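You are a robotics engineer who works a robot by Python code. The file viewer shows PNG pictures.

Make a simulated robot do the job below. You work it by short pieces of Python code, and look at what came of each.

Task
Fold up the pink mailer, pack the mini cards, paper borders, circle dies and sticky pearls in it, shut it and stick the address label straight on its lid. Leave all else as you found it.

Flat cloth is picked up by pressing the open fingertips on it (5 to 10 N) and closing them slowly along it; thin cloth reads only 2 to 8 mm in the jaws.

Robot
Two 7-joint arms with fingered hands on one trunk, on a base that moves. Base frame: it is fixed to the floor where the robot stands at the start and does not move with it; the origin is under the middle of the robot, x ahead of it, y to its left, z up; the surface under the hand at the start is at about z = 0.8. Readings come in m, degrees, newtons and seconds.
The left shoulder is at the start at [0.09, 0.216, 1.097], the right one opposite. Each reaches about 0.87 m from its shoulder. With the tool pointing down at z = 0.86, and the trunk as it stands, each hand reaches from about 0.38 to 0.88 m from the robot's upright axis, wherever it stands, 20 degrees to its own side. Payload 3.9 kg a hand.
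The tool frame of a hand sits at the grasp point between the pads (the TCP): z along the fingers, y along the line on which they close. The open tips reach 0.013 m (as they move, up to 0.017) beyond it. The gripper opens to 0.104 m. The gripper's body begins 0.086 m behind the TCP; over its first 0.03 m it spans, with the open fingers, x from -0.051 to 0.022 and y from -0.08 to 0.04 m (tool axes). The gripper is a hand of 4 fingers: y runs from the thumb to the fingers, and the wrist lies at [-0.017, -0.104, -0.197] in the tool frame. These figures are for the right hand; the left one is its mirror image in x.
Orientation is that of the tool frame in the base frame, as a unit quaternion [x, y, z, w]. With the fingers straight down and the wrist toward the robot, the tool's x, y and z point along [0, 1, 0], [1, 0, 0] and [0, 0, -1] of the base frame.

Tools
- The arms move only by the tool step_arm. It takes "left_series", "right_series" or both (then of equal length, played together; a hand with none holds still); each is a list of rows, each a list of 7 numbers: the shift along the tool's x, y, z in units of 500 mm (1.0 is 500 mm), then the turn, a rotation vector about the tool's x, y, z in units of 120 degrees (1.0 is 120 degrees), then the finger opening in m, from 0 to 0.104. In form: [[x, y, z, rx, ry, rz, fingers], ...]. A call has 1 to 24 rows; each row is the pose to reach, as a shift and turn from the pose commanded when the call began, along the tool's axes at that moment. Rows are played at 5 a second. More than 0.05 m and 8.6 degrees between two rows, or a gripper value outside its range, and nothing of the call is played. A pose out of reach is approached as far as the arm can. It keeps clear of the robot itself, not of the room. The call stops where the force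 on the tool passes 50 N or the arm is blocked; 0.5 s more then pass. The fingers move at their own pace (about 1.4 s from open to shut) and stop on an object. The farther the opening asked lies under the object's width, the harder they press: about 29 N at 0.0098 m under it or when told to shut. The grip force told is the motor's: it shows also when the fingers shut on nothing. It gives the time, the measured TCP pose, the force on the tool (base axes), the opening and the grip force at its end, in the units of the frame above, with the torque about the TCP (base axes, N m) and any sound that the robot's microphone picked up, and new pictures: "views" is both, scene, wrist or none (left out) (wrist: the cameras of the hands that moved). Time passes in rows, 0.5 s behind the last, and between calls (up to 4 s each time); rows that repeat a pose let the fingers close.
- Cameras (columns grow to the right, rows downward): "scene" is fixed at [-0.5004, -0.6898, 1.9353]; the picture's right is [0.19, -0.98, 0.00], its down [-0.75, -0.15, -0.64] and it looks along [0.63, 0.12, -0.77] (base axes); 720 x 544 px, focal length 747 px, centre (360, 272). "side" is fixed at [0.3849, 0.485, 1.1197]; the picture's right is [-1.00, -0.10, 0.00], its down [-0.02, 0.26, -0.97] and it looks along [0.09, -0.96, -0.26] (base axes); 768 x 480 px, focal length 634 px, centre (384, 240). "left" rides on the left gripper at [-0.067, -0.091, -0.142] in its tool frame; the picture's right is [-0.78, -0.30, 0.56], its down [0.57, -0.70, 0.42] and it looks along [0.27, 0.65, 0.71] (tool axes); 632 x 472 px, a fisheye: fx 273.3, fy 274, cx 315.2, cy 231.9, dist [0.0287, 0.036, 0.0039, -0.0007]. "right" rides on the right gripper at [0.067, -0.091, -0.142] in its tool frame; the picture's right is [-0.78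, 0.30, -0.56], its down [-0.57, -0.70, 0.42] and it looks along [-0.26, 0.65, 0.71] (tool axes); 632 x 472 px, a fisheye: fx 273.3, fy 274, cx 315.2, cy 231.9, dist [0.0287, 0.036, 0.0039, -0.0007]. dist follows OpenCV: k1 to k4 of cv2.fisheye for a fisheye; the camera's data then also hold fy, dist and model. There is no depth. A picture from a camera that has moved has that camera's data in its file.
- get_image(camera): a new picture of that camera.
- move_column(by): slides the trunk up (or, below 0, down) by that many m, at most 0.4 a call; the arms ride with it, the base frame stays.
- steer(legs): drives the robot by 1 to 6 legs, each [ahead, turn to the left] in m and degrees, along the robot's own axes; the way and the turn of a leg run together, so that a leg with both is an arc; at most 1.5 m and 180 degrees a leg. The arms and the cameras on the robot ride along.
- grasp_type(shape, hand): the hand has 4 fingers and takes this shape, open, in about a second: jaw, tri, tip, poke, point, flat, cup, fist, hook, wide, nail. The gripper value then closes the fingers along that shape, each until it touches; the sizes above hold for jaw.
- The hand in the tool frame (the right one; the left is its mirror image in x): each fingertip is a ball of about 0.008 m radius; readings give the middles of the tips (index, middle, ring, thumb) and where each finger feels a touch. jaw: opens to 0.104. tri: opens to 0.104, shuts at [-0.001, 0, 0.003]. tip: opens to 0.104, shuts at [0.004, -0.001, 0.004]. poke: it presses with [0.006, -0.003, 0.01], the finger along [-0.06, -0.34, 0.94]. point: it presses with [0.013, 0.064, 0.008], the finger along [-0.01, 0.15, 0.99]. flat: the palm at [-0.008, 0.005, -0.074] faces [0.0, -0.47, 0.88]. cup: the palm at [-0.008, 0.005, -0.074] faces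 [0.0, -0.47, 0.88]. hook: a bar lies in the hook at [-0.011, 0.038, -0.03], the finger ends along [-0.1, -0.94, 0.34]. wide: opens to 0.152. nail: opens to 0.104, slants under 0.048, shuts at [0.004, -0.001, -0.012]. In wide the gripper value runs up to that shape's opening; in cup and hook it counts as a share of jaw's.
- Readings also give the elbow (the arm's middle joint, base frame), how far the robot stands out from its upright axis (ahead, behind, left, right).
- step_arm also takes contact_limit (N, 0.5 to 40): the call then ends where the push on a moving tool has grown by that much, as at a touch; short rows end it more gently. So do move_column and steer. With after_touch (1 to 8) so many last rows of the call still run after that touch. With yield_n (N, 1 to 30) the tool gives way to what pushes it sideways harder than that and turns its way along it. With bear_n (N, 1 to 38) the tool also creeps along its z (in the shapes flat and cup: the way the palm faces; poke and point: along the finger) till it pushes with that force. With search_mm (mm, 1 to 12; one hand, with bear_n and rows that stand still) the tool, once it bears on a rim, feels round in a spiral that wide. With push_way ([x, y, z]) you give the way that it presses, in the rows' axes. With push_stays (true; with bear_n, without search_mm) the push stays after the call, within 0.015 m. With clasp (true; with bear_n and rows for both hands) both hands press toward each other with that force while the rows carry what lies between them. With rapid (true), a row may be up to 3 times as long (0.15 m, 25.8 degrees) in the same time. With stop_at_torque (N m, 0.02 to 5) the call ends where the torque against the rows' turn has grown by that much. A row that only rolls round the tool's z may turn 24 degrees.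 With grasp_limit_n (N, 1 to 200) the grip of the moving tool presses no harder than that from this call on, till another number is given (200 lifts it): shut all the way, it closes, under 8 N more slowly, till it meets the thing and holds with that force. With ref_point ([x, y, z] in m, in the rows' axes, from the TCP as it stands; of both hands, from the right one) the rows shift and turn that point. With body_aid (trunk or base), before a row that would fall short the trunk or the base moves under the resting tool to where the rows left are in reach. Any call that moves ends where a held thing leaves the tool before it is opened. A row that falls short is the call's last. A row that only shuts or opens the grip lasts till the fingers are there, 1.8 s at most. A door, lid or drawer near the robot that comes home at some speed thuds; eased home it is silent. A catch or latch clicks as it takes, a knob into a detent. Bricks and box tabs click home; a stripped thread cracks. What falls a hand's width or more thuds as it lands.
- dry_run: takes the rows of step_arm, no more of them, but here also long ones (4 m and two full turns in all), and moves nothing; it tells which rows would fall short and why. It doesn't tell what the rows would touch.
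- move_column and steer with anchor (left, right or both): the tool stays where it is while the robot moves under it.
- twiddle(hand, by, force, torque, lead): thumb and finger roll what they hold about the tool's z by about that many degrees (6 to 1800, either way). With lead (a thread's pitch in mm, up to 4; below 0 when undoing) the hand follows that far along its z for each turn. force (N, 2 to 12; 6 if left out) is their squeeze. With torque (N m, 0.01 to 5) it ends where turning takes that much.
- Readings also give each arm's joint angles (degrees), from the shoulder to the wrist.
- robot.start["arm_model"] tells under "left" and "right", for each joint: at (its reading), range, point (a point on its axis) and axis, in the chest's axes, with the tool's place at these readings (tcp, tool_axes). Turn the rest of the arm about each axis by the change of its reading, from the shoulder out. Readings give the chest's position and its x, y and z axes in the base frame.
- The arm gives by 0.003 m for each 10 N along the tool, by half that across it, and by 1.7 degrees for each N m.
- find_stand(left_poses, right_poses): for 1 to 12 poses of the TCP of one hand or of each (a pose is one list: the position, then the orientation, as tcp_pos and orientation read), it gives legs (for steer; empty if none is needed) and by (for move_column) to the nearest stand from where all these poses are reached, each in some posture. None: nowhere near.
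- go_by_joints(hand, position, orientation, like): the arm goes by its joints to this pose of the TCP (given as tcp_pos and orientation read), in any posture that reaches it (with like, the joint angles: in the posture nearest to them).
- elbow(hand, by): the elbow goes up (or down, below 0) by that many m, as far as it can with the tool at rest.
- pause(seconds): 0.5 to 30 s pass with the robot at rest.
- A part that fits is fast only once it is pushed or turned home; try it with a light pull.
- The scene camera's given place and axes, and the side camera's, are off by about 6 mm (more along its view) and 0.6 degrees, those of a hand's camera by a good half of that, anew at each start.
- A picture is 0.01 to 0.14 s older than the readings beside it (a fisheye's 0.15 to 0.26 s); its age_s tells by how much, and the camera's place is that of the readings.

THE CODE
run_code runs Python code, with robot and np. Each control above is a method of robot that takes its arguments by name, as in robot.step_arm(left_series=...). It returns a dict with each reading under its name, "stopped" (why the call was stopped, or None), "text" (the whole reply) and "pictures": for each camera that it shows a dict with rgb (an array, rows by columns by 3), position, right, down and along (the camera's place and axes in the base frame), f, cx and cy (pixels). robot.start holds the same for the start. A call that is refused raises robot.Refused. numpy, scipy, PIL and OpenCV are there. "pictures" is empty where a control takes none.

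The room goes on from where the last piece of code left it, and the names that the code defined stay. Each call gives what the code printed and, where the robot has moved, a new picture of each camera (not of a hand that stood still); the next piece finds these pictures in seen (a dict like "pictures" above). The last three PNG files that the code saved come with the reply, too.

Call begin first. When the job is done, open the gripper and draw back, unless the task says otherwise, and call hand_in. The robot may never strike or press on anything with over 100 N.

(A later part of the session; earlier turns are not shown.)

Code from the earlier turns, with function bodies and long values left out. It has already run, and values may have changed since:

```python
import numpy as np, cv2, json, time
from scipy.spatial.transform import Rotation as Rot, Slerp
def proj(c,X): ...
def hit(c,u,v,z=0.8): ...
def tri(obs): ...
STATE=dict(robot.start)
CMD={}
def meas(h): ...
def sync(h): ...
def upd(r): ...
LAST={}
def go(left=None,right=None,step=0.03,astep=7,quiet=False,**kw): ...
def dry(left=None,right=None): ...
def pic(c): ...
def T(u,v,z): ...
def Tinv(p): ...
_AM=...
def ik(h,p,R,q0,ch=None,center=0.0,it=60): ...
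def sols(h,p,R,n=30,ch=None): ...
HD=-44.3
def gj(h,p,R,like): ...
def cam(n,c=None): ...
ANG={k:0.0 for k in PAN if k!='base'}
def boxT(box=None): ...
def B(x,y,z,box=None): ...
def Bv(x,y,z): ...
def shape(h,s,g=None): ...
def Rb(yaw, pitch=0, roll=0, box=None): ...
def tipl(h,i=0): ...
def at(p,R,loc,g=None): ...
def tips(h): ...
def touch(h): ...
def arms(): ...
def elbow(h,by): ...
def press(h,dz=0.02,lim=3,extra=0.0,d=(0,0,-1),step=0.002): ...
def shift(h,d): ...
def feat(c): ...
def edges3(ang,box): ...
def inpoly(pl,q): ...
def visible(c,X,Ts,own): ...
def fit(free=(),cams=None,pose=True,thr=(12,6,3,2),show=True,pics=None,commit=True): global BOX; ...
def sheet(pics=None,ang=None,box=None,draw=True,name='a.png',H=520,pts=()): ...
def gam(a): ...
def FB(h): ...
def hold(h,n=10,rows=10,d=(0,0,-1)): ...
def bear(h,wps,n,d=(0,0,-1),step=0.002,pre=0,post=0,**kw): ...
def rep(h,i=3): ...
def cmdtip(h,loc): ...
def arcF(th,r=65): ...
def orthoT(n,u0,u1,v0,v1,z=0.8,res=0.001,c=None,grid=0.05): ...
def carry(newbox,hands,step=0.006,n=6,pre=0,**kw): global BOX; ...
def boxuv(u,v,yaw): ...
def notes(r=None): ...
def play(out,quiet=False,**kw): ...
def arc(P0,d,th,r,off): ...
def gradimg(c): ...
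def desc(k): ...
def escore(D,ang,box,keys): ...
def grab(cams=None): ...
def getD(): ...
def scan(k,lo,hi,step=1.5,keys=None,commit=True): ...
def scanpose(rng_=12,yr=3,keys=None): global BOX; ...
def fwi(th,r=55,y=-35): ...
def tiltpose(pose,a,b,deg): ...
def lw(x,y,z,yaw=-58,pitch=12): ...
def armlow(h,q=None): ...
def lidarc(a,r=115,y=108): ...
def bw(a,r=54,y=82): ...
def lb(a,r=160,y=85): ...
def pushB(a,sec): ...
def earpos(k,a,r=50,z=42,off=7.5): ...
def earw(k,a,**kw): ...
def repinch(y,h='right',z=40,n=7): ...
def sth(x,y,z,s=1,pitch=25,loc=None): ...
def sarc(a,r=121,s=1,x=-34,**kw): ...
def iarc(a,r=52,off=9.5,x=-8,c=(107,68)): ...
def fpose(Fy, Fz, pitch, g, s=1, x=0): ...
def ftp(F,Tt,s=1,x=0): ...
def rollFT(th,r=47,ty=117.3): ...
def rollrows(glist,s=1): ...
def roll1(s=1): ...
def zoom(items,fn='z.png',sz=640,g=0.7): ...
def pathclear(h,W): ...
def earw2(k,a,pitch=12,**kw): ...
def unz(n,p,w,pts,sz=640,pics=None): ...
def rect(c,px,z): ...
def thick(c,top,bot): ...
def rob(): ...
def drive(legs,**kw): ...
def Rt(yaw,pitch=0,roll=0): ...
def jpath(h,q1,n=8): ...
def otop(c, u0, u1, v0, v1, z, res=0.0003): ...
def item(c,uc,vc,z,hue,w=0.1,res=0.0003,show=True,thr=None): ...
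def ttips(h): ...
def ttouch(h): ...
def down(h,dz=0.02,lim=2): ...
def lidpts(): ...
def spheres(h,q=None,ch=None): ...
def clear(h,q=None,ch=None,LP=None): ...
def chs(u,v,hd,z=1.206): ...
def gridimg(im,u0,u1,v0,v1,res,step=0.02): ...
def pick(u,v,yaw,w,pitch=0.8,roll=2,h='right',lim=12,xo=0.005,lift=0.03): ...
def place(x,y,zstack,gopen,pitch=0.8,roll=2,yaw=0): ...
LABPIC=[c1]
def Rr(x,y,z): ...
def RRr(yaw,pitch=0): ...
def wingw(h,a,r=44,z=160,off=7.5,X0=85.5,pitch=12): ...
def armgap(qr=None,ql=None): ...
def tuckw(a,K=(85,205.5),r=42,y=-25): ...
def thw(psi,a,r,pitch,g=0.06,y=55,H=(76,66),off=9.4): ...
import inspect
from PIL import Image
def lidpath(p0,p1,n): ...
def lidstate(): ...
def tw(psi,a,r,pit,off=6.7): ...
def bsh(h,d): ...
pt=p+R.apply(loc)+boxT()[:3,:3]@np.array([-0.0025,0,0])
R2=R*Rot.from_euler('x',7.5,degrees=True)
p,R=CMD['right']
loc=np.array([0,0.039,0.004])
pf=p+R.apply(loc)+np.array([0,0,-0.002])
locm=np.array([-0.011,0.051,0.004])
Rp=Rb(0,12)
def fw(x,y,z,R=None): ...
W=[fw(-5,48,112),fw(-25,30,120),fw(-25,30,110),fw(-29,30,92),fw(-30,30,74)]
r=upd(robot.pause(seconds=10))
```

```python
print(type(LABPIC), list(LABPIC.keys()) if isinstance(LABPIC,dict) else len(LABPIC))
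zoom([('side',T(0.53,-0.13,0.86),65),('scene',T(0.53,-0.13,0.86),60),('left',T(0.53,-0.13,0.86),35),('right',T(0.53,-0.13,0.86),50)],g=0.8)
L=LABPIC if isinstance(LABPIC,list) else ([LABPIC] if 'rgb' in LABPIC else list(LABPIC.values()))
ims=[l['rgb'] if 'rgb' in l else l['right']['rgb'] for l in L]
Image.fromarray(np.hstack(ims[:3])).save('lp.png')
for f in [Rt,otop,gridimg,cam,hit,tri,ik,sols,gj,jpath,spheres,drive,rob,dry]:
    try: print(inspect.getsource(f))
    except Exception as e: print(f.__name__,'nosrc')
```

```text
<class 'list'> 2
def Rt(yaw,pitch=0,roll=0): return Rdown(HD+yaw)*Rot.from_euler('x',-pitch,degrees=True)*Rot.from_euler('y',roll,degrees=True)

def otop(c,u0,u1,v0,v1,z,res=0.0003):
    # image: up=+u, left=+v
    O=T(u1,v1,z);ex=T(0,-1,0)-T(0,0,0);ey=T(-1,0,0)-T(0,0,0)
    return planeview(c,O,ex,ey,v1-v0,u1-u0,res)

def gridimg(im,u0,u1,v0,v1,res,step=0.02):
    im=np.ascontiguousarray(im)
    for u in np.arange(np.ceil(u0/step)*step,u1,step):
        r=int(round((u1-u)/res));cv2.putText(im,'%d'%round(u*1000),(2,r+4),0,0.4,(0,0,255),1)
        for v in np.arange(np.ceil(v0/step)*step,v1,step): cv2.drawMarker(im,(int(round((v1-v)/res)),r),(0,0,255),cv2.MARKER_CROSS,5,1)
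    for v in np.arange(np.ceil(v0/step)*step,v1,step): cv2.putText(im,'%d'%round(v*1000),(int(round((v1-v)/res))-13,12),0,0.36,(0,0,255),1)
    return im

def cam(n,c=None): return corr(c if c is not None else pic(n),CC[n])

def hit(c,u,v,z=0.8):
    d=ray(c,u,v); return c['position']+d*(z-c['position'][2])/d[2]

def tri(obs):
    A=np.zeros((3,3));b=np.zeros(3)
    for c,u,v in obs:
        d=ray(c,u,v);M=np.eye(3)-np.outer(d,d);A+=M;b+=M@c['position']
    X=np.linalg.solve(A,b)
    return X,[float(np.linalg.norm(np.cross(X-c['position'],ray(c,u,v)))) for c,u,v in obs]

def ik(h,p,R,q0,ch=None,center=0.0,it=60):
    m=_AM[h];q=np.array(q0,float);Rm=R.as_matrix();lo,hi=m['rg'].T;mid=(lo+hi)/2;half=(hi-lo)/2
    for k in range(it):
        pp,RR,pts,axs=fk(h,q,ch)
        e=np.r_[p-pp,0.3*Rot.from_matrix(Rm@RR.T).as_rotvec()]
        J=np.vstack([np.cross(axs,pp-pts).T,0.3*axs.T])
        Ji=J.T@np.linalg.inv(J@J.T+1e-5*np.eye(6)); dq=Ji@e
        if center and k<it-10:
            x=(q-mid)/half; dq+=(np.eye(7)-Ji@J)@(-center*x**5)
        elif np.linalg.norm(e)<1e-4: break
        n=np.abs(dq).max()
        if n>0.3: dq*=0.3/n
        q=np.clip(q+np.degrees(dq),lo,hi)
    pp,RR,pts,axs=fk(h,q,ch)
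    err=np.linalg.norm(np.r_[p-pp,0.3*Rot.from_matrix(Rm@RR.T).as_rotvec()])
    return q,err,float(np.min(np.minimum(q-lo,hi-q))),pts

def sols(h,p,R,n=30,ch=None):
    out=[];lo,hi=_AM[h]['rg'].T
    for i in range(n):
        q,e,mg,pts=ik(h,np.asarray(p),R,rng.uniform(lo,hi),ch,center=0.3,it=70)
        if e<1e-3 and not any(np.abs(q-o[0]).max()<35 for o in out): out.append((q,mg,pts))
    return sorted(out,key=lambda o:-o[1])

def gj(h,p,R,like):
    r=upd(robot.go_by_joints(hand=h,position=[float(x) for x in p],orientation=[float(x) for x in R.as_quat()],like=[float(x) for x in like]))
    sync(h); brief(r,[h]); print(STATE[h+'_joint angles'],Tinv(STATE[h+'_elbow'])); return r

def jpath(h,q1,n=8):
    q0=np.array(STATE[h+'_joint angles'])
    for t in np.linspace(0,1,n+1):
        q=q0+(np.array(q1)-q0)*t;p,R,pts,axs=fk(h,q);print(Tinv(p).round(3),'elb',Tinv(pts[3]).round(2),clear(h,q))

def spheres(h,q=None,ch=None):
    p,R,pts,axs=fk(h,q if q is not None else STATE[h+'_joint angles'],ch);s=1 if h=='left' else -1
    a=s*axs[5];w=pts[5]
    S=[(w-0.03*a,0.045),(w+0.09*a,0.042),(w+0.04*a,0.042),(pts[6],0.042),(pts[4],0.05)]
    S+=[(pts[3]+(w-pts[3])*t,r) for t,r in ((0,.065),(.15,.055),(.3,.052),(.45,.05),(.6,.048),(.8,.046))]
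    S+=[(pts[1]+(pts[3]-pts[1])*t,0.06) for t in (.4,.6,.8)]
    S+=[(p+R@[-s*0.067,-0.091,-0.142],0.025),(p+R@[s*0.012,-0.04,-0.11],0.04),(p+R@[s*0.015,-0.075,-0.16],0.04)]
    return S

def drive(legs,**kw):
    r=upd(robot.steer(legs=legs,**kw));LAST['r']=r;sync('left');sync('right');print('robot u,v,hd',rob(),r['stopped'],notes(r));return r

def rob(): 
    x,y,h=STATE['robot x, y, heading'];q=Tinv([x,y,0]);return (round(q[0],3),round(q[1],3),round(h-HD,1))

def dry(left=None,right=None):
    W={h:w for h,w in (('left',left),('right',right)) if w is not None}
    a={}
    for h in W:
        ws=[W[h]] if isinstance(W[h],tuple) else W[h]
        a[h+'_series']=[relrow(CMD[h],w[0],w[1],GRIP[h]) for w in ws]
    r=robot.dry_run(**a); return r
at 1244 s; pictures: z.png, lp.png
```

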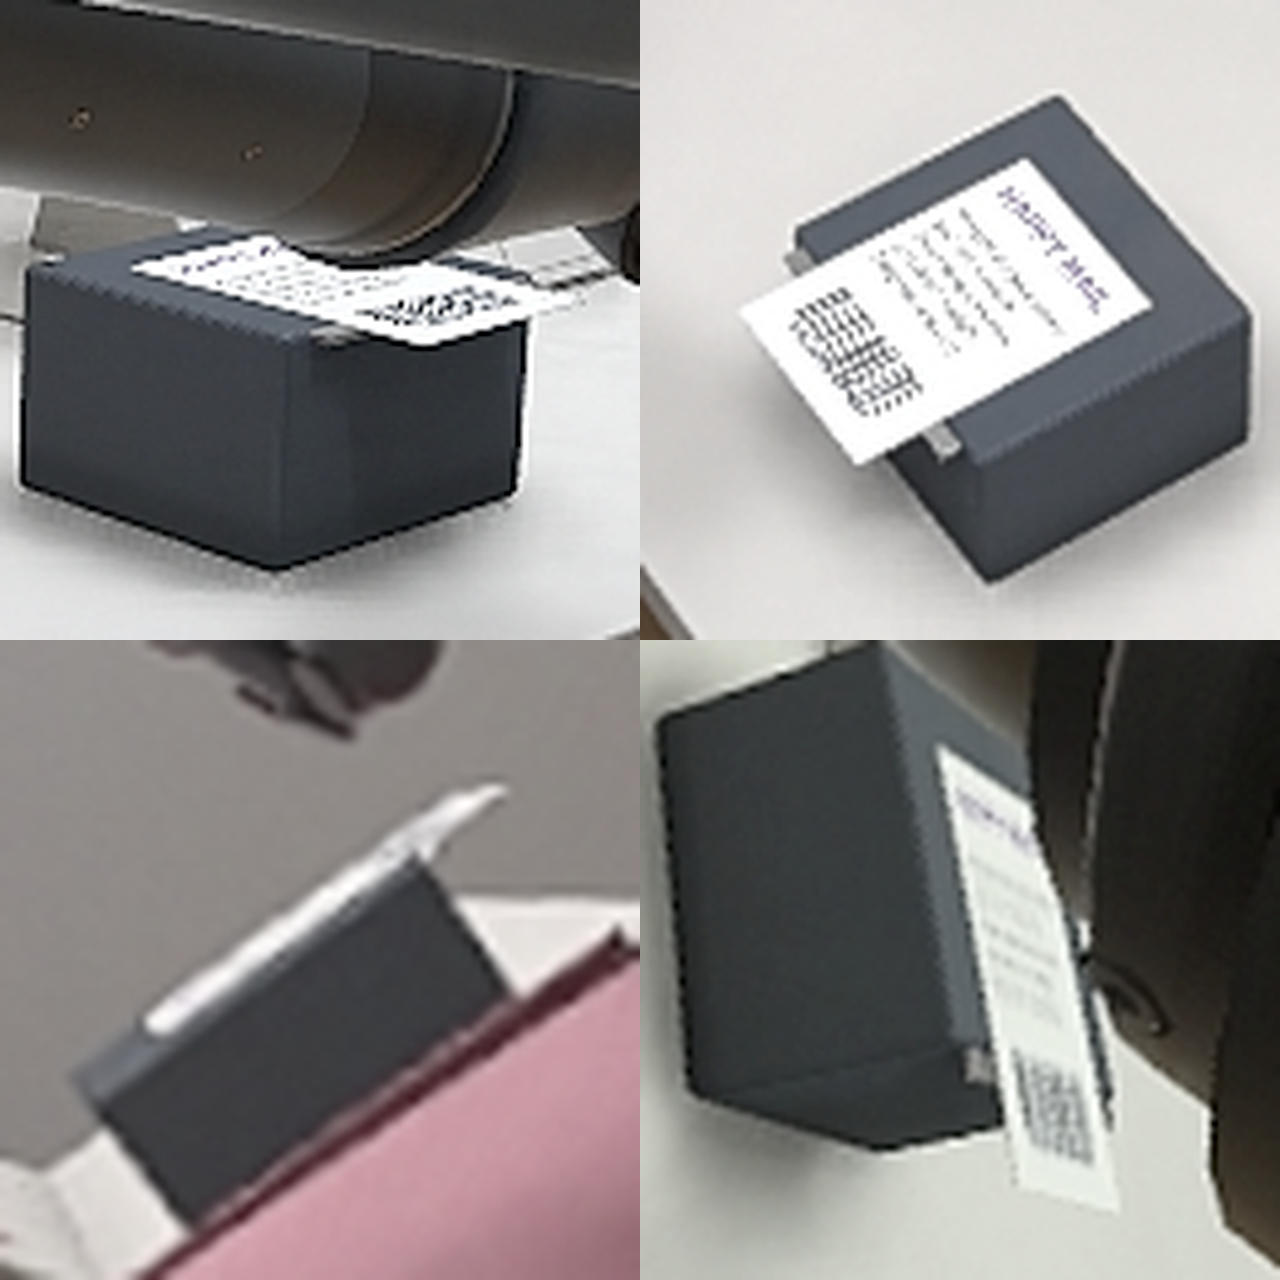

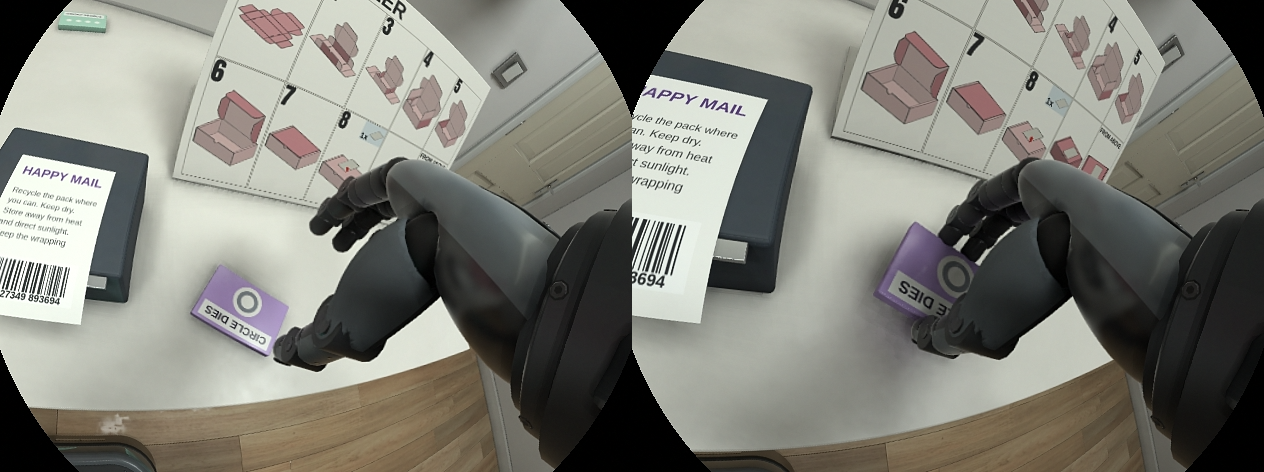

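```python
def zpx(n,p,w,x,y,sz=640):
    c=cam(n,LAST['pics'][n]);u,v=proj(c,np.array([p]))[0]
    x0,y0,x1=int(u-w),int(v-w),int(u+w);y1=int(v+w)
    return (c,x0+(x+0.5)*(x1-x0)/sz-0.5,y0+(y+0.5)*(y1-y0)/sz-0.5)
p0=T(0.53,-0.13,0.86)
sc=lambda x,y:zpx('scene',p0,60,x-640,y); sd=lambda x,y:zpx('side',p0,65,x,y); rr=lambda x,y:zpx('right',p0,50,x-640,y-640)
for nm,o in dict(NL=[sc(738,313),sd(430,346),rr(1019,1189)],NR=[sc(858,464),sd(579,300),rr(1119,1212)],FL=[sc(1026,157),sd(130,268),rr(938,745)],dispNL=[sc(797,238),sd(292,337),rr(958,1042)],dispNLb=[sd(277,571),rr(693,1095)],dispFL=[sc(1060,96),sd(24,268)]).items():
    X,e=tri(o);print(nm,Tinv(X).round(4),np.round(e,4))
for nm,o in dict(NL=sc(738,313),NR=sc(858,464),FR=sc(1153,304),FL=sc(1026,157),plR=sc(950,460),plR2=sc(961,445),dNR=sc(976,462)).items(): print(nm,Tinv(hit(*o,z=0.873)).round(4))
ims=[]
for l in LABPIC:
    c=cam('right',l if 'rgb' in l else l['right'])
    ims.append(gridimg(otop(c,0.44,0.63,-0.21,-0.06,0.873),0.44,0.63,-0.21,-0.06,0.0003))
ims.append(gridimg(otop(cam('scene',LAST['pics']['scene']),0.44,0.63,-0.21,-0.06,0.873),0.44,0.63,-0.21,-0.06,0.0003))
Image.fromarray(np.hstack(ims)).save('o.png')
```

```text
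NL [ 0.465  -0.0941  0.8759] [0.0009 0.0019 0.0012]
NR [ 0.4654 -0.1681  0.8761] [0.0001 0.0013 0.0013]
FL [ 0.5797 -0.0935  0.8764] [0.0009 0.0018 0.0013]
dispNL [ 0.4989 -0.0758  0.8737] [0.0003 0.0011 0.0011]
dispNLb [ 0.4997 -0.0753  0.8017] [0.0014 0.0014]
dispFL [ 0.6071 -0.0742  0.8725] [0.0003 0.0003]
NL [ 0.4667 -0.0912  0.873 ]
NR [ 0.4665 -0.166   0.873 ]
FR [ 0.5813 -0.1675  0.873 ]
FL [ 0.5822 -0.0903  0.873 ]
plR [ 0.4915 -0.1818  0.873 ]
plR2 [ 0.4977 -0.1789  0.873 ]
dNR [ 0.4979 -0.1873  0.873 ]
at 1244 s; pictures: o.png
```

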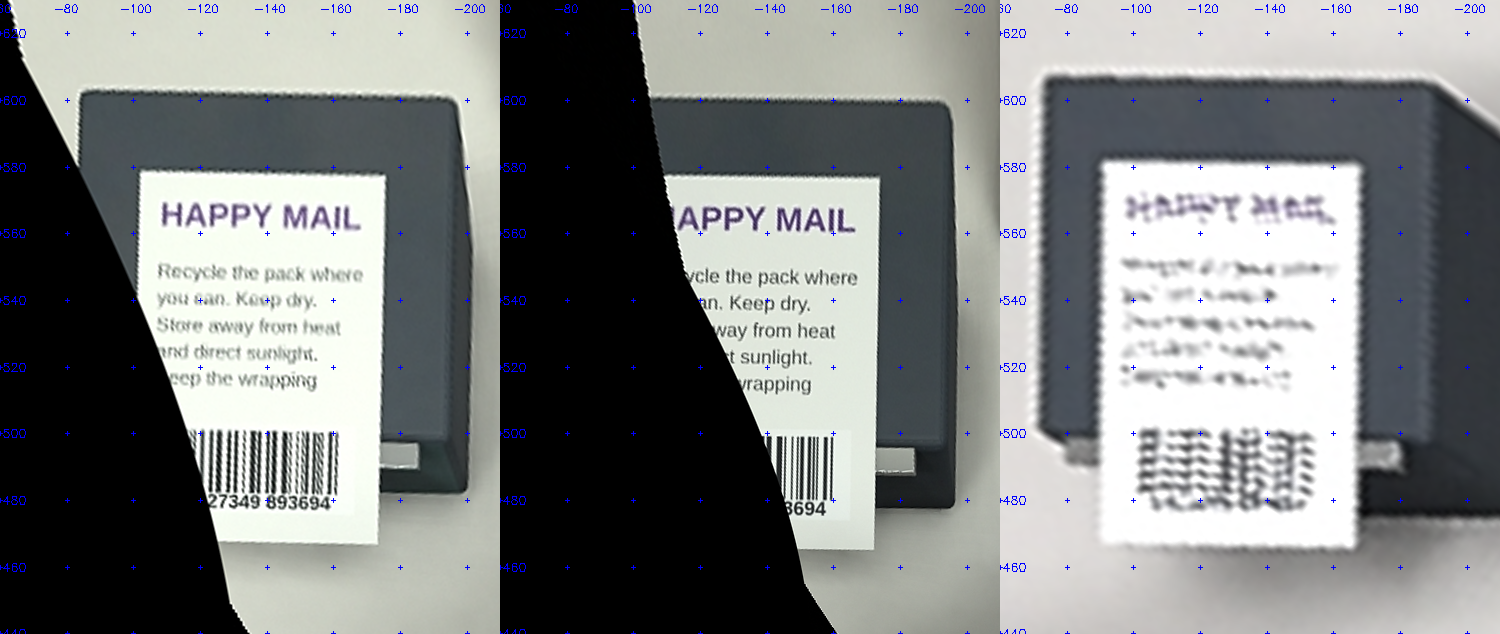

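```python
print(_AM['right']['rg'].tolist()); print(rob(), STATE['chest position'], Tinv([0,0,0]))
PR=[(T(0.43,-0.131,0.882),Rt(0,80)),(T(0.474,-0.131,0.875),Rt(0,80)),(T(0.46,-0.131,0.96),Rt(0,75)),(T(0.5,0.06,0.96),Rt(0,70)),(T(0.54,0.26,0.95),Rt(1,68)),(T(0.54,0.26,0.89),Rt(1,68)),(T(0.49,0.26,0.91),Rt(1,68))]
r=robot.find_stand(right_poses=[[float(x) for x in np.r_[p,R.as_quat()]] for p,R in PR]);print(r['text'])
```

```text
[[-66.0, 170.0], [-23.0, 147.0], [-147.0, 147.0], [2.0, 144.0], [-164.0, 164.0], [-115.0, 115.0], [-172.0, 172.0]]
(np.float64(0.098), np.float64(0.234), 3.9) [0.2323, 0.0979, 1.2262] [0. 0. 0.]
legs: []
by: 0.0
at 1244 s; pictures: scene, side
```

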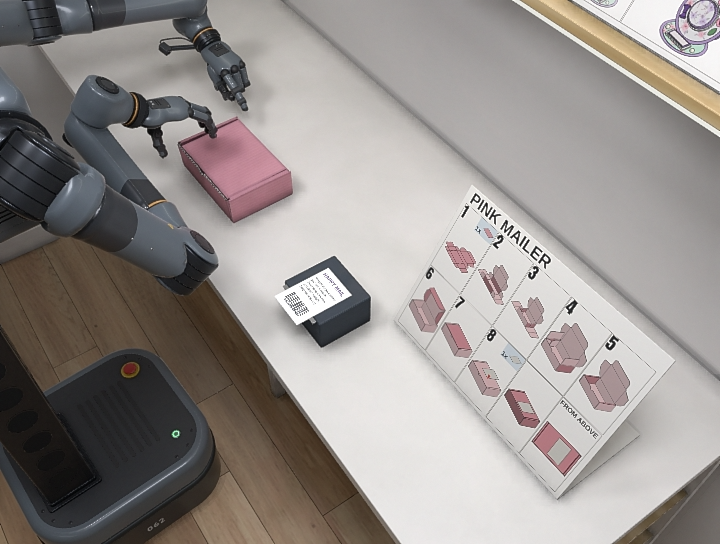

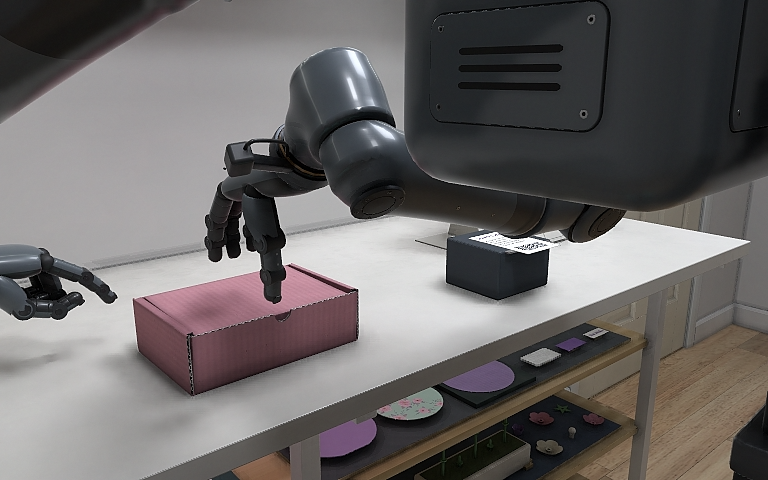

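```python
def chs(u,v,hd,z): return (T(u,v,z),Rot.from_euler('z',HD+hd,degrees=True).as_matrix())
for back,z in [(0,1.226),(0.1,1.226),(0.2,1.226),(0.2,1.15),(0.28,1.15)]:
    ch=chs(0.098-back,0.234-back*np.sin(np.radians(3.9)),3.9,z);q=np.array(STATE['right_joint angles']);print('back',back,'z',z)
    for p,R in PR[::-1]:
        q,e,mg,pts=ik('right',p,R,q,ch,center=0.2)
        print('  ',np.round(q).astype(int).tolist(),'err %.3f mg %.0f'%(e,mg),'elb',Tinv(pts[3]).round(2),clear('right',q,ch))
c=cam('scene',LAST['pics']['scene'])
im=Image.fromarray(LAST['pics']['scene']['rgb']).crop((460,330,620,490)).resize((960,960),Image.LANCZOS);im.save('z.png')
```

```text
back 0 z 1.226
   [-1, 27, -71, 99, -102, -79, 110] err 0.000 mg 36 elb [ 0.19 -0.09  0.95] {'disp': 0.199, 'sheet': 0.427, 'box': 0.109, 'table': 0.074, 'wall': 0.617}
   [3, 24, -67, 92, -100, -75, 115] err 0.000 mg 40 elb [ 0.21 -0.08  0.95] {'disp': 0.17, 'sheet': 0.408, 'box': 0.055, 'table': 0.034, 'wall': 0.567}
   [1, 26, -64, 103, -98, -71, 106] err 0.000 mg 41 elb [ 0.21 -0.08  0.95] {'disp': 0.176, 'sheet': 0.414, 'box': 0.087, 'table': 0.094, 'wall': 0.567}
   [-14, 65, -55, 121, -97, -78, 129] err 0.000 mg 23 elb [ 0.16 -0.24  1.09] {'disp': 0.125, 'sheet': 0.361, 'box': 0.163, 'table': 0.12, 'wall': 0.607}
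   [-26, 93, -51, 111, -94, -97, 164] err 0.000 mg 8 elb [ 0.17 -0.27  1.22] {'disp': 0.099, 'sheet': 0.301, 'box': 0.296, 'table': 1.0, 'wall': 0.647}
   [-17, 71, -54, 88, -103, -96, 168] err 0.000 mg 4 elb [ 0.16 -0.25  1.11] {'disp': 0.061, 'sheet': 0.257, 'box': 0.282, 'table': 1.0, 'wall': 0.631}
   [-23, 73, -54, 91, -105, -101, 167] err 0.000 mg 5 elb [ 0.14 -0.25  1.13] {'disp': 0.105, 'sheet': 0.3, 'box': 0.312, 'table': 1.0, 'wall': 0.675}
back 0.1 z 1.226
   [11, 24, -66, 91, -92, -74, 113] err 0.000 mg 41 elb [ 0.16 -0.08  0.96] {'disp': 0.221, 'sheet': 0.454, 'box': 0.109, 'table': 0.074, 'wall': 0.617}
   [14, 21, -63, 81, -92, -70, 119] err 0.000 mg 44 elb [ 0.18 -0.06  0.96] {'disp': 0.195, 'sheet': 0.432, 'box': 0.055, 'table': 0.034, 'wall': 0.567}
   [13, 22, -59, 92, -89, -66, 109] err 0.000 mg 45 elb [ 0.17 -0.07  0.96] {'disp': 0.2, 'sheet': 0.439, 'box': 0.087, 'table': 0.094, 'wall': 0.567}
   [-4, 57, -49, 112, -90, -66, 128] err 0.000 mg 32 elb [ 0.1  -0.22  1.05] {'disp': 0.125, 'sheet': 0.361, 'box': 0.163, 'table': 0.12, 'wall': 0.607}
   [-17, 85, -44, 105, -92, -81, 163] err 0.000 mg 9 elb [ 0.08 -0.28  1.18] {'disp': 0.099, 'sheet': 0.301, 'box': 0.296, 'table': 1.0, 'wall': 0.647}
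   [-4, 68, -56, 81, -99, -87, 168] err 0.000 mg 4 elb [ 0.1  -0.25  1.09] {'disp': 0.061, 'sheet': 0.257, 'box': 0.282, 'table': 1.0, 'wall': 0.631}
   [-10, 71, -55, 87, -101, -91, 167] err 0.000 mg 5 elb [ 0.08 -0.26  1.11] {'disp': 0.105, 'sheet': 0.3, 'box': 0.312, 'table': 1.0, 'wall': 0.675}
back 0.2 z 1.226
   [23, 21, -65, 77, -84, -69, 119] err 0.000 mg 44 elb [ 0.12 -0.06  0.98] {'disp': 0.245, 'sheet': 0.48, 'box': 0.109, 'table': 0.074, 'wall': 0.617}
   [28, 17, -62, 63, -86, -65, 127] err 0.000 mg 40 elb [ 0.14 -0.03  0.98] {'disp': 0.223, 'sheet': 0.462, 'box': 0.055, 'table': 0.034, 'wall': 0.567}
   [26, 19, -57, 76, -83, -62, 116] err 0.000 mg 42 elb [ 0.14 -0.05  0.98] {'disp': 0.226, 'sheet': 0.465, 'box': 0.087, 'table': 0.094, 'wall': 0.567}
   [9, 50, -47, 98, -86, -58, 130] err 0.000 mg 42 elb [ 0.06 -0.2   1.03] {'disp': 0.125, 'sheet': 0.361, 'box': 0.163, 'table': 0.12, 'wall': 0.607}
   [-1, 76, -46, 94, -91, -69, 163] err 0.000 mg 9 elb [ 0.02 -0.27  1.14] {'disp': 0.099, 'sheet': 0.301, 'box': 0.296, 'table': 1.0, 'wall': 0.647}
   [12, 61, -61, 69, -96, -80, 171] err 0.000 mg 1 elb [ 0.06 -0.23  1.07] {'disp': 0.061, 'sheet': 0.257, 'box': 0.282, 'table': 1.0, 'wall': 0.631}
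   [5, 65, -59, 77, -97, -83, 169] err 0.000 mg 3 elb [ 0.03 -0.25  1.09] {'disp': 0.105, 'sheet': 0.3, 'box': 0.312, 'table': 1.0, 'wall': 0.675}
back 0.2 z 1.15
   [24, 24, -61, 90, -78, -67, 106] err 0.000 mg 47 elb [ 0.13 -0.07  0.91] {'disp': 0.237, 'sheet': 0.466, 'box': 0.109, 'table': 0.074, 'wall': 0.617}
   [26, 20, -56, 78, -81, -61, 113] err 0.000 mg 43 elb [ 0.14 -0.05  0.91] {'disp': 0.219, 'sheet': 0.451, 'box': 0.055, 'table': 0.034, 'wall': 0.567}
   [25, 19, -51, 87, -77, -58, 102] err 0.000 mg 42 elb [ 0.14 -0.05  0.91] {'disp': 0.221, 'sheet': 0.456, 'box': 0.087, 'table': 0.094, 'wall': 0.567}
   [3, 48, -35, 109, -81, -49, 117] err 0.000 mg 35 elb [ 0.04 -0.2   0.95] {'disp': 0.125, 'sheet': 0.365, 'box': 0.163, 'table': 0.12, 'wall': 0.607}
   [-15, 82, -25, 105, -87, -61, 159] err 0.000 mg 13 elb [-0.01 -0.28  1.09] {'disp': 0.099, 'sheet': 0.301, 'box': 0.296, 'table': 1.0, 'wall': 0.647}
   [5, 71, -50, 86, -94, -73, 166] err 0.000 mg 6 elb [ 0.04 -0.26  1.04] {'disp': 0.061, 'sheet': 0.257, 'box': 0.282, 'table': 1.0, 'wall': 0.631}
   [-2, 76, -49, 93, -93, -78, 164] err 0.000 mg 8 elb [ 0.01 -0.27  1.06] {'disp': 0.105, 'sheet': 0.3, 'box': 0.312, 'table': 1.0, 'wall': 0.675}
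back 0.28 z 1.15
   [34, 21, -60, 76, -73, -63, 113] err 0.000 mg 44 elb [ 0.09 -0.05  0.93] {'disp': 0.26, 'sheet': 0.492, 'box': 0.109, 'table': 0.074, 'wall': 0.617}
   [39, 16, -57, 60, -78, -58, 122] err 0.000 mg 39 elb [ 0.11 -0.02  0.94] {'disp': 0.242, 'sheet': 0.468, 'box': 0.055, 'table': 0.034, 'wall': 0.567}
   [38, 17, -51, 70, -74, -55, 111] err 0.000 mg 40 elb [ 0.11 -0.03  0.94] {'disp': 0.243, 'sheet': 0.48, 'box': 0.087, 'table': 0.094, 'wall': 0.567}
   [16, 43, -36, 94, -79, -45, 121] err 0.000 mg 50 elb [ 0.02 -0.18  0.94] {'disp': 0.125, 'sheet': 0.364, 'box': 0.163, 'table': 0.12, 'wall': 0.607}
   [4, 74, -34, 93, -88, -52, 160] err 0.000 mg 12 elb [-0.04 -0.27  1.06] {'disp': 0.099, 'sheet': 0.301, 'box': 0.296, 'table': 1.0, 'wall': 0.647}
   [20, 65, -57, 72, -92, -68, 169] err 0.000 mg 3 elb [ 0.01 -0.24  1.02] {'disp': 0.061, 'sheet': 0.257, 'box': 0.282, 'table': 1.0, 'wall': 0.631}
   [12, 70, -54, 82, -92, -71, 166] err 0.000 mg 6 elb [-0.02 -0.26  1.04] {'disp': 0.105, 'sheet': 0.3, 'box': 0.312, 'table': 1.0, 'wall': 0.675}
at 1244 s; pictures: z.png
```

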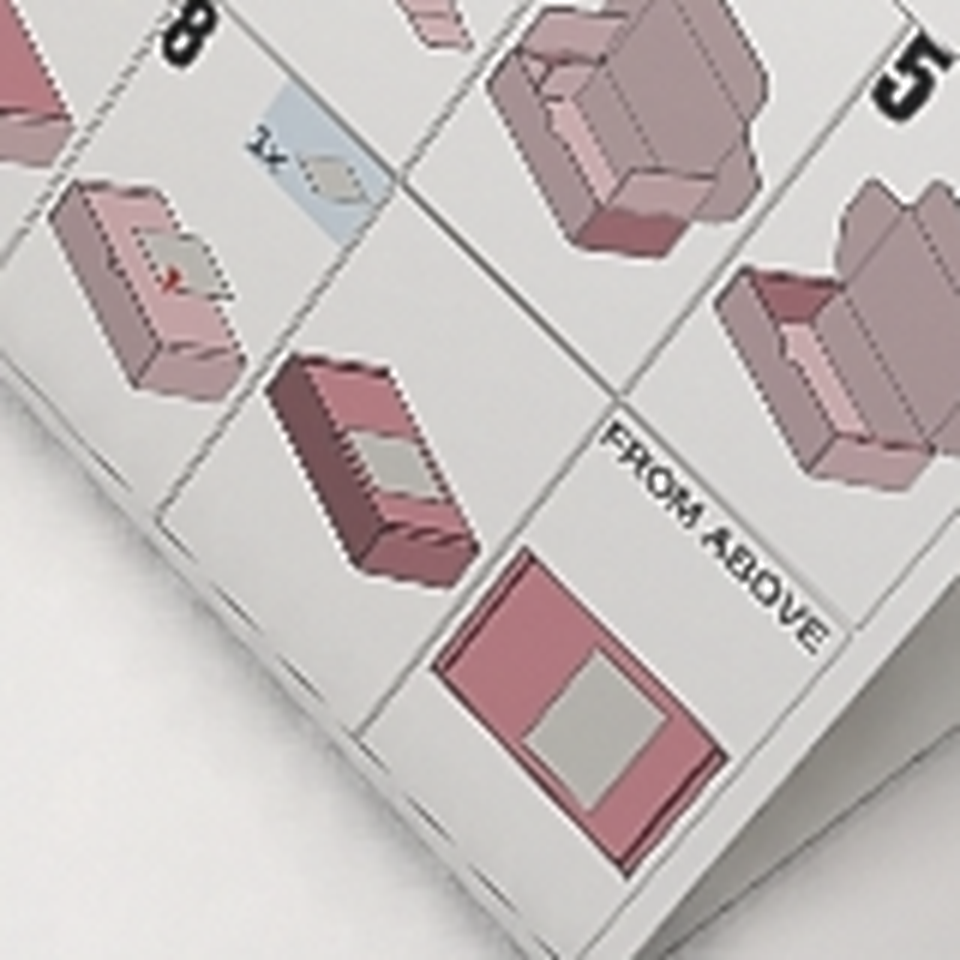

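```python
Hm=cv2.getPerspectiveTransform(np.float32([[527,548],[727,757],[628,878],[433,664]]),np.float32([[74,109.5],[74,-109.5],[-74,-109.5],[-74,109.5]]))
lab=cv2.perspectiveTransform(np.float32([[[599,646],[668,717],[589,813],[523,737]]]),Hm)[0];print(lab.round(1),lab.mean(0))
PR=[(T(0.43,-0.131,0.882),Rt(0,77)),(T(0.474,-0.131,0.875),Rt(0,77)),(T(0.46,-0.131,0.96),Rt(0,75)),(T(0.5,0.06,0.96),Rt(0,70)),(T(0.54,0.26,0.95),Rt(1,68)),(T(0.54,0.26,0.89),Rt(1,68)),(T(0.49,0.26,0.91),Rt(1,68))]
for back,z,hd in [(0.15,1.10,3.9),(0.2,1.08,3.9),(0.2,1.15,-10),(0.2,1.10,-10)]:
    ch=chs(0.098-back,0.234-back*np.sin(np.radians(3.9)),hd,z);q=np.array(STATE['right_joint angles']);print('back',back,'z',z,hd)
    for i,(p,R) in list(enumerate(PR))[::-1]:
        q,e,mg,pts=ik('right',p,R,q,ch,center=0.2)
        if i in(0,1,5,6):print('  ',np.round(q).astype(int).tolist(),'err %.3f mg %.0f'%(e,mg),'elb',Tinv(pts[3]).round(2),clear('right',q,ch))
    for R in (Rb(-60,25),Rb(-45,20)):
        q,e,mg,pts=ik('left',B(40,-10,80),R,STATE['left_joint angles'],ch,center=0.2);print('   L',np.round(q).astype(int).tolist(),'err %.3f mg %.0f'%(e,mg),clear('left',q,ch))
```

```text
[[ 58.6  17.2]
 [ 59.6 -57.2]
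 [-59.5 -56.9]
 [-56.9  18.4]] [  0.4547 -19.6174]
back 0.15 z 1.1 3.9
   [18, 25, -60, 105, -78, -69, 95] err 0.000 mg 39 elb [ 0.15 -0.08  0.85] {'disp': 0.222, 'sheet': 0.446, 'box': 0.109, 'table': 0.074, 'wall': 0.617}
   [19, 21, -54, 95, -80, -61, 100] err 0.000 mg 44 elb [ 0.16 -0.06  0.84] {'disp': 0.207, 'sheet': 0.437, 'box': 0.055, 'table': 0.034, 'wall': 0.567}
   [-14, 82, -34, 103, -91, -71, 162] err 0.000 mg 10 elb [ 0.04 -0.28  1.04] {'disp': 0.062, 'sheet': 0.259, 'box': 0.284, 'table': 1.0, 'wall': 0.632}
   [-21, 89, -36, 110, -88, -79, 162] err 0.000 mg 10 elb [ 0.03 -0.28  1.08] {'disp': 0.106, 'sheet': 0.302, 'box': 0.314, 'table': 1.0, 'wall': 0.676}
   L [54, 41, -47, 87, 89, -40, -25] err 0.000 mg 57 {'disp': 0.387, 'sheet': 0.541, 'box': 0.064, 'table': 0.123, 'wall': 0.395}
   L [59, 47, -62, 95, 60, -33, 17] err 0.000 mg 49 {'disp': 0.372, 'sheet': 0.529, 'box': 0.071, 'table': 0.13, 'wall': 0.408}
back 0.2 z 1.08 3.9
   [26, 25, -58, 100, -71, -67, 95] err 0.000 mg 44 elb [ 0.14 -0.07  0.84] {'disp': 0.228, 'sheet': 0.455, 'box': 0.109, 'table': 0.074, 'wall': 0.617}
   [27, 20, -52, 89, -75, -59, 101] err 0.000 mg 43 elb [ 0.14 -0.05  0.84] {'disp': 0.216, 'sheet': 0.446, 'box': 0.055, 'table': 0.034, 'wall': 0.567}
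   [-8, 79, -32, 100, -90, -63, 161] err 0.000 mg 11 elb [ 0.   -0.28  1.01] {'disp': 0.062, 'sheet': 0.259, 'box': 0.284, 'table': 1.0, 'wall': 0.632}
   [-16, 85, -30, 107, -87, -70, 160] err 0.000 mg 12 elb [-0.01 -0.28  1.04] {'disp': 0.106, 'sheet': 0.302, 'box': 0.314, 'table': 1.0, 'wall': 0.676}
   L [59, 32, -40, 70, 90, -48, -35] err 0.000 mg 55 {'disp': 0.387, 'sheet': 0.541, 'box': 0.064, 'table': 0.123, 'wall': 0.395}
   L [66, 41, -61, 82, 72, -34, 5] err 0.000 mg 62 {'disp': 0.372, 'sheet': 0.529, 'box': 0.071, 'table': 0.13, 'wall': 0.408}
back 0.2 z 1.15 -10
   [34, 12, -70, 79, -76, -64, 110] err 0.000 mg 35 elb [ 0.1  -0.06  0.92] {'disp': 0.254, 'sheet': 0.484, 'box': 0.109, 'table': 0.074, 'wall': 0.617}
   [39, 8, -68, 65, -79, -60, 119] err 0.000 mg 31 elb [ 0.12 -0.03  0.93] {'disp': 0.231, 'sheet': 0.465, 'box': 0.055, 'table': 0.034, 'wall': 0.567}
   [28, 62, -68, 81, -93, -65, 164] err 0.000 mg 8 elb [ 0.01 -0.26  1.02] {'disp': 0.062, 'sheet': 0.259, 'box': 0.284, 'table': 1.0, 'wall': 0.632}
   [23, 68, -67, 90, -93, -68, 162] err 0.000 mg 10 elb [-0.02 -0.28  1.04] {'disp': 0.106, 'sheet': 0.302, 'box': 0.314, 'table': 1.0, 'wall': 0.676}
   L [40, 50, -35, 84, 92, -39, -35] err 0.000 mg 60 {'disp': 0.387, 'sheet': 0.541, 'box': 0.064, 'table': 0.123, 'wall': 0.395}
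   L [49, 61, -59, 93, 61, -24, 17] err 0.000 mg 51 {'disp': 0.372, 'sheet': 0.529, 'box': 0.071, 'table': 0.13, 'wall': 0.408}
back 0.2 z 1.1 -10
   [36, 13, -68, 86, -71, -64, 102] err 0.000 mg 36 elb [ 0.11 -0.06  0.88] {'disp': 0.247, 'sheet': 0.474, 'box': 0.109, 'table': 0.074, 'wall': 0.617}
   [39, 9, -65, 73, -74, -58, 110] err 0.000 mg 32 elb [ 0.13 -0.04  0.88] {'disp': 0.227, 'sheet': 0.457, 'box': 0.055, 'table': 0.034, 'wall': 0.567}
   [25, 67, -60, 90, -92, -59, 161] err 0.000 mg 11 elb [-0.01 -0.27  0.99] {'disp': 0.062, 'sheet': 0.259, 'box': 0.284, 'table': 1.0, 'wall': 0.632}
   [20, 74, -59, 99, -91, -63, 159] err 0.000 mg 13 elb [-0.04 -0.29  1.01] {'disp': 0.106, 'sheet': 0.302, 'box': 0.314, 'table': 1.0, 'wall': 0.676}
   L [44, 54, -35, 87, 93, -41, -29] err 0.000 mg 57 {'disp': 0.387, 'sheet': 0.541, 'box': 0.064, 'table': 0.123, 'wall': 0.395}
   L [53, 64, -58, 97, 65, -28, 17] err 0.000 mg 47 {'disp': 0.372, 'sheet': 0.529, 'box': 0.071, 'table': 0.13, 'wall': 0.408}
at 1244 s; pictures: none, as the robot has not moved
```

```python
sync('left');sync('right')
go(left=[bsh('left',(0,20,40)),bsh('left',(0,30,200))],right=[(B(-60,10,180),Rb(0,30),0.06),(B(-40,-20,250),Rb(0,50),0.04)],step=0.03)
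drive([[-0.2,0]])
r=upd(robot.move_column(by=-0.125));LAST['r']=r;sync('left');sync('right');print(STATE['chest position'],Tinv(meas('left')[0]),Tinv(meas('right')[0]),STATE['right_joint angles'])
W=[(T(0.42,0.1,0.98),Rt(0,65),0.04),(T(0.40,-0.05,0.95),Rt(0,75),0.04),(T(0.40,-0.131,0.90),Rt(0,77),0.04),(T(0.474,-0.131,0.875),Rt(0,77),0.04)]
pathclear('right',W);print(dry(right=W)['text'])
```

```text
left p [ 0.8445 -0.13    1.0401] F [0.5, -0.7, -0.9] T [-0.01, 0.01, -0.01] open 0.0958 gf 0.0
right p [ 0.5733 -0.1983  1.0485] F [-0.1, 0.2, -0.3] T [-0.02, 0.02, 0.0] open 0.0403 gf 0.1
robot u,v,hd (np.float64(-0.099), np.float64(0.22), 3.7) None []
[0.0808, 0.2266, 1.1023] [0.4976 0.4809 0.9147] [0.3501 0.2439 0.9259] [38.7, 35.8, -82.8, 129.5, -46.0, -101.1, 87.8]
[35, 73, -74, 136, -53, -83, 109] err 0.000 mg 8 {'disp': 0.211, 'sheet': 0.455, 'box': 0.22, 'table': 1.0, 'wall': 0.687}
[23, 98, -75, 128, -73, -84, 146] err 0.000 mg 16 {'disp': 0.148, 'sheet': 0.375, 'box': 0.293, 'table': 1.0, 'wall': 0.707}
[19, 98, -78, 112, -79, -87, 162] err 0.000 mg 10 {'disp': 0.137, 'sheet': 0.335, 'box': 0.336, 'table': 1.0, 'wall': 0.706}
[24, 86, -75, 98, -78, -79, 163] err 0.000 mg 9 {'disp': 0.062, 'sheet': 0.259, 'box': 0.284, 'table': 1.0, 'wall': 0.632}
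every row is in reach
right fingertips at the last pose, as now bent (base frame): [[0.262, -0.426, 0.901], [0.248, -0.439, 0.9], [0.231, -0.452, 0.902], [0.246, -0.423, 0.846]]
at 1250 s; pictures: scene, right, left, side
```

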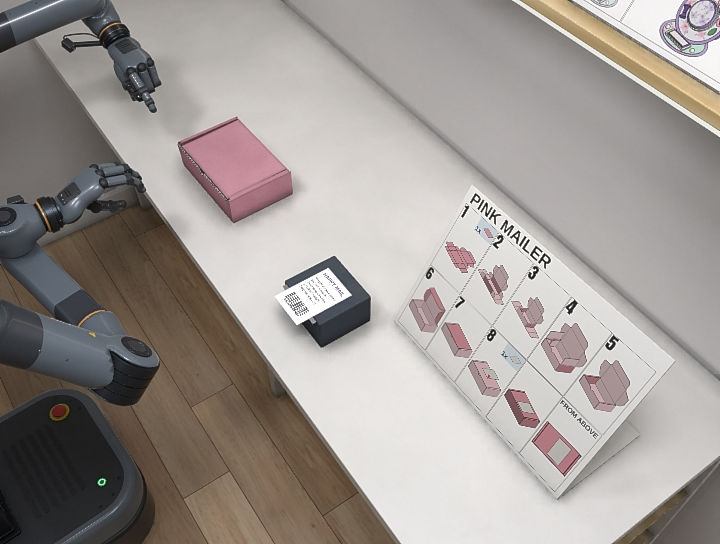

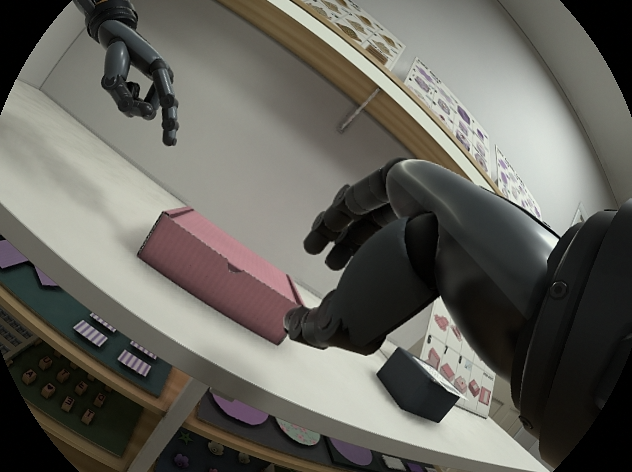

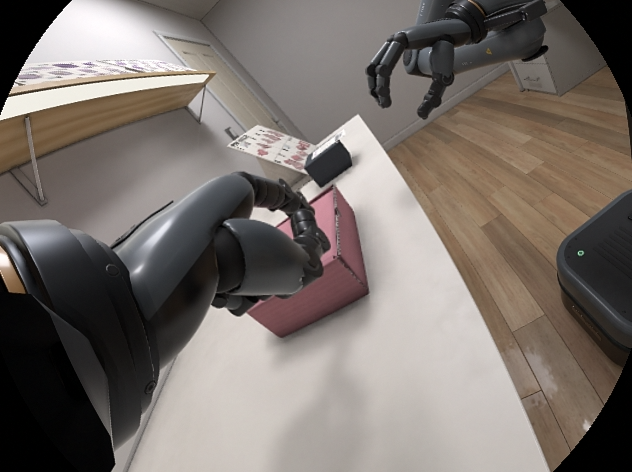

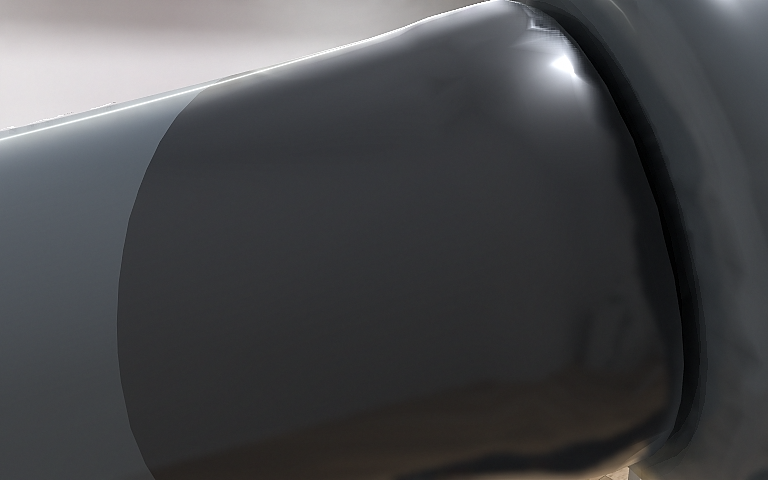

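```python
go(right=W[:3],step=0.04)
print(STATE['right_joint angles'],Tinv(STATE['right_elbow']))
shape('right','tri')
for g in (0.03,0.015,0.0):
    go(right=[(None,None,g)]*2,quiet=True);print(g,STATE['right_opening'],STATE['right_fingertips'])
Wl=[(T(0.50,0.40,1.0),Rt(-85,25)),(T(0.52,0.22,0.99),Rt(-80,30))]
pathclear('left',Wl)
```

```text
right p [ 0.196  -0.373   0.8994] F [-0.3, -0.4, -0.4] T [0.01, -0.02, -0.02] open 0.0407 gf 0.1
[22.8, 97.9, -82.3, 112.4, -78.2, -87.7, 162.0] [ 0.0405 -0.2853  1.1231]
right tri [[0.0119, 0.057, 0.0029], [-0.0109, 0.0584, 0.0043], [-0.03, -0.0074, -0.0509], [-0.0004, -0.0587, 0.0019]] 0.0949
0.03 0.0283 [[0.009, 0.0221, 0.0038], [-0.0106, 0.0213, 0.0041], [-0.0297, -0.007, -0.054], [0.0001, -0.0243, 0.0029]]
0.015 0.0138 [[0.0076, 0.0143, 0.0039], [-0.011, 0.0149, 0.0036], [-0.0297, -0.007, -0.054], [-0.0002, -0.016, 0.003]]
0.0 0.0005 [[0.0063, 0.006, 0.0041], [-0.0111, 0.0021, 0.0025], [-0.0299, -0.0064, -0.0583], [-0.0009, -0.001, 0.0019]]
[58, 59, -34, 83, 129, -75, -58] err 0.000 mg 35 {'disp': 0.551, 'sheet': 0.71, 'box': 0.197, 'table': 0.243, 'wall': 0.469}
[64, 45, -44, 89, 117, -52, -43] err 0.000 mg 47 {'disp': 0.385, 'sheet': 0.542, 'box': 0.159, 'table': 0.225, 'wall': 0.461}
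at 1259 s; pictures: scene, right, side
```

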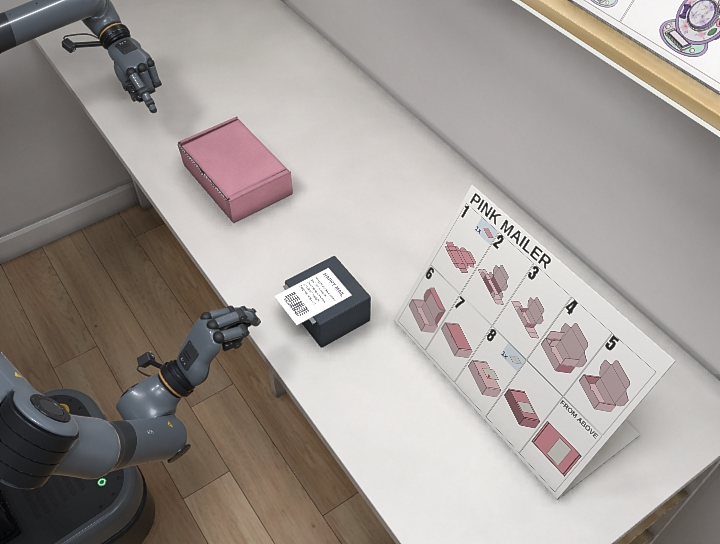

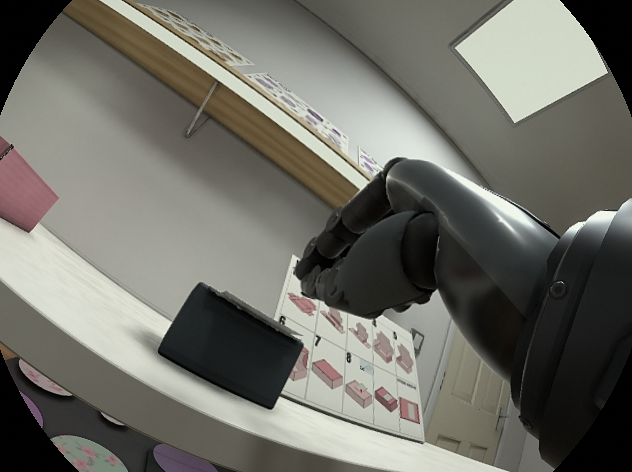

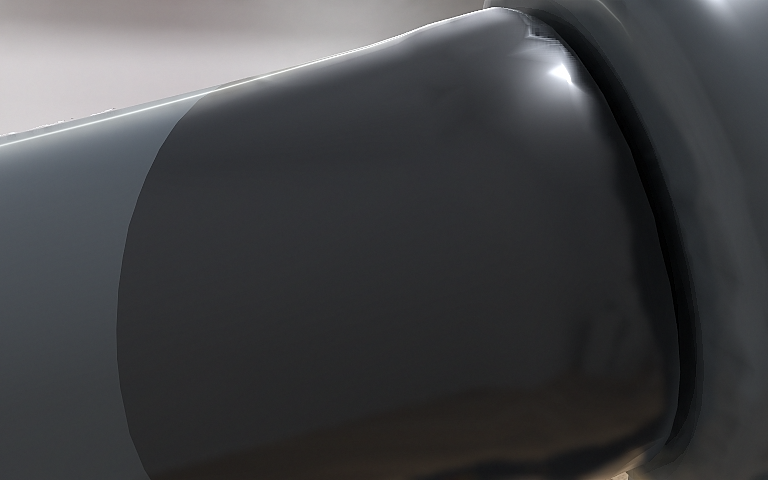

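```python
LC=np.array([T(0.465,-0.0941,0.8755),T(0.4654,-0.1681,0.8755),T(0.580,-0.1685,0.8755),T(0.5797,-0.0935,0.8755)])
def ovl(n,c0,polys,ctr,w,sz=700,g=0.6):
    c=cam(n,c0);u,v=proj(c,np.array([ctr]))[0];x0,y0=int(u-w),int(v-w);s=sz/(2*w)
    im=np.asarray(Image.fromarray(c0['rgb']).crop((x0,y0,x0+2*w,y0+2*w)).resize((sz,sz),Image.LANCZOS));im=np.ascontiguousarray((255*(im/255.)**g).astype(np.uint8))
    for P in polys:
        for q in proj(c,np.array(P)): cv2.drawMarker(im,(int((q[0]-x0+.5)*s),int((q[1]-y0+.5)*s)),(255,0,0),cv2.MARKER_CROSS,9,1)
    return im,(c,x0,y0,s)
pa=pic('right')
go(right=[(None,None,0.035),(T(0.43,-0.129,0.880),Rt(-0.7,77),0.035)],step=0.01)
grab();pb=LAST['pics']['right']
DC=[T(0.499,-0.0758,0.873),T(0.4979,-0.1873,0.873),T(0.4997,-0.0753,0.801)]
tp=[meas('right')[0]+meas('right')[1].apply(t) for t in STATE['right_fingertips']]
a,ma=ovl('right',pa,[LC,DC],T(0.48,-0.131,0.86),80);b,mb=ovl('right',pb,[LC,DC,tp],T(0.48,-0.131,0.86),90)
s_,ms=ovl('scene',LAST['pics']['scene'],[LC,DC,tp],T(0.47,-0.131,0.87),60,g=1)
Image.fromarray(np.vstack([np.hstack([a,b]),np.hstack([s_,s_*0])])).save('z.png')
```

```text
right p [ 0.2191 -0.3936  0.8788] F [-0.3, 0.0, -0.5] T [0.0, 0.02, 0.02] open 0.0335 gf 0.1
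at 1264 s; pictures: scene, right, side, z.png
```

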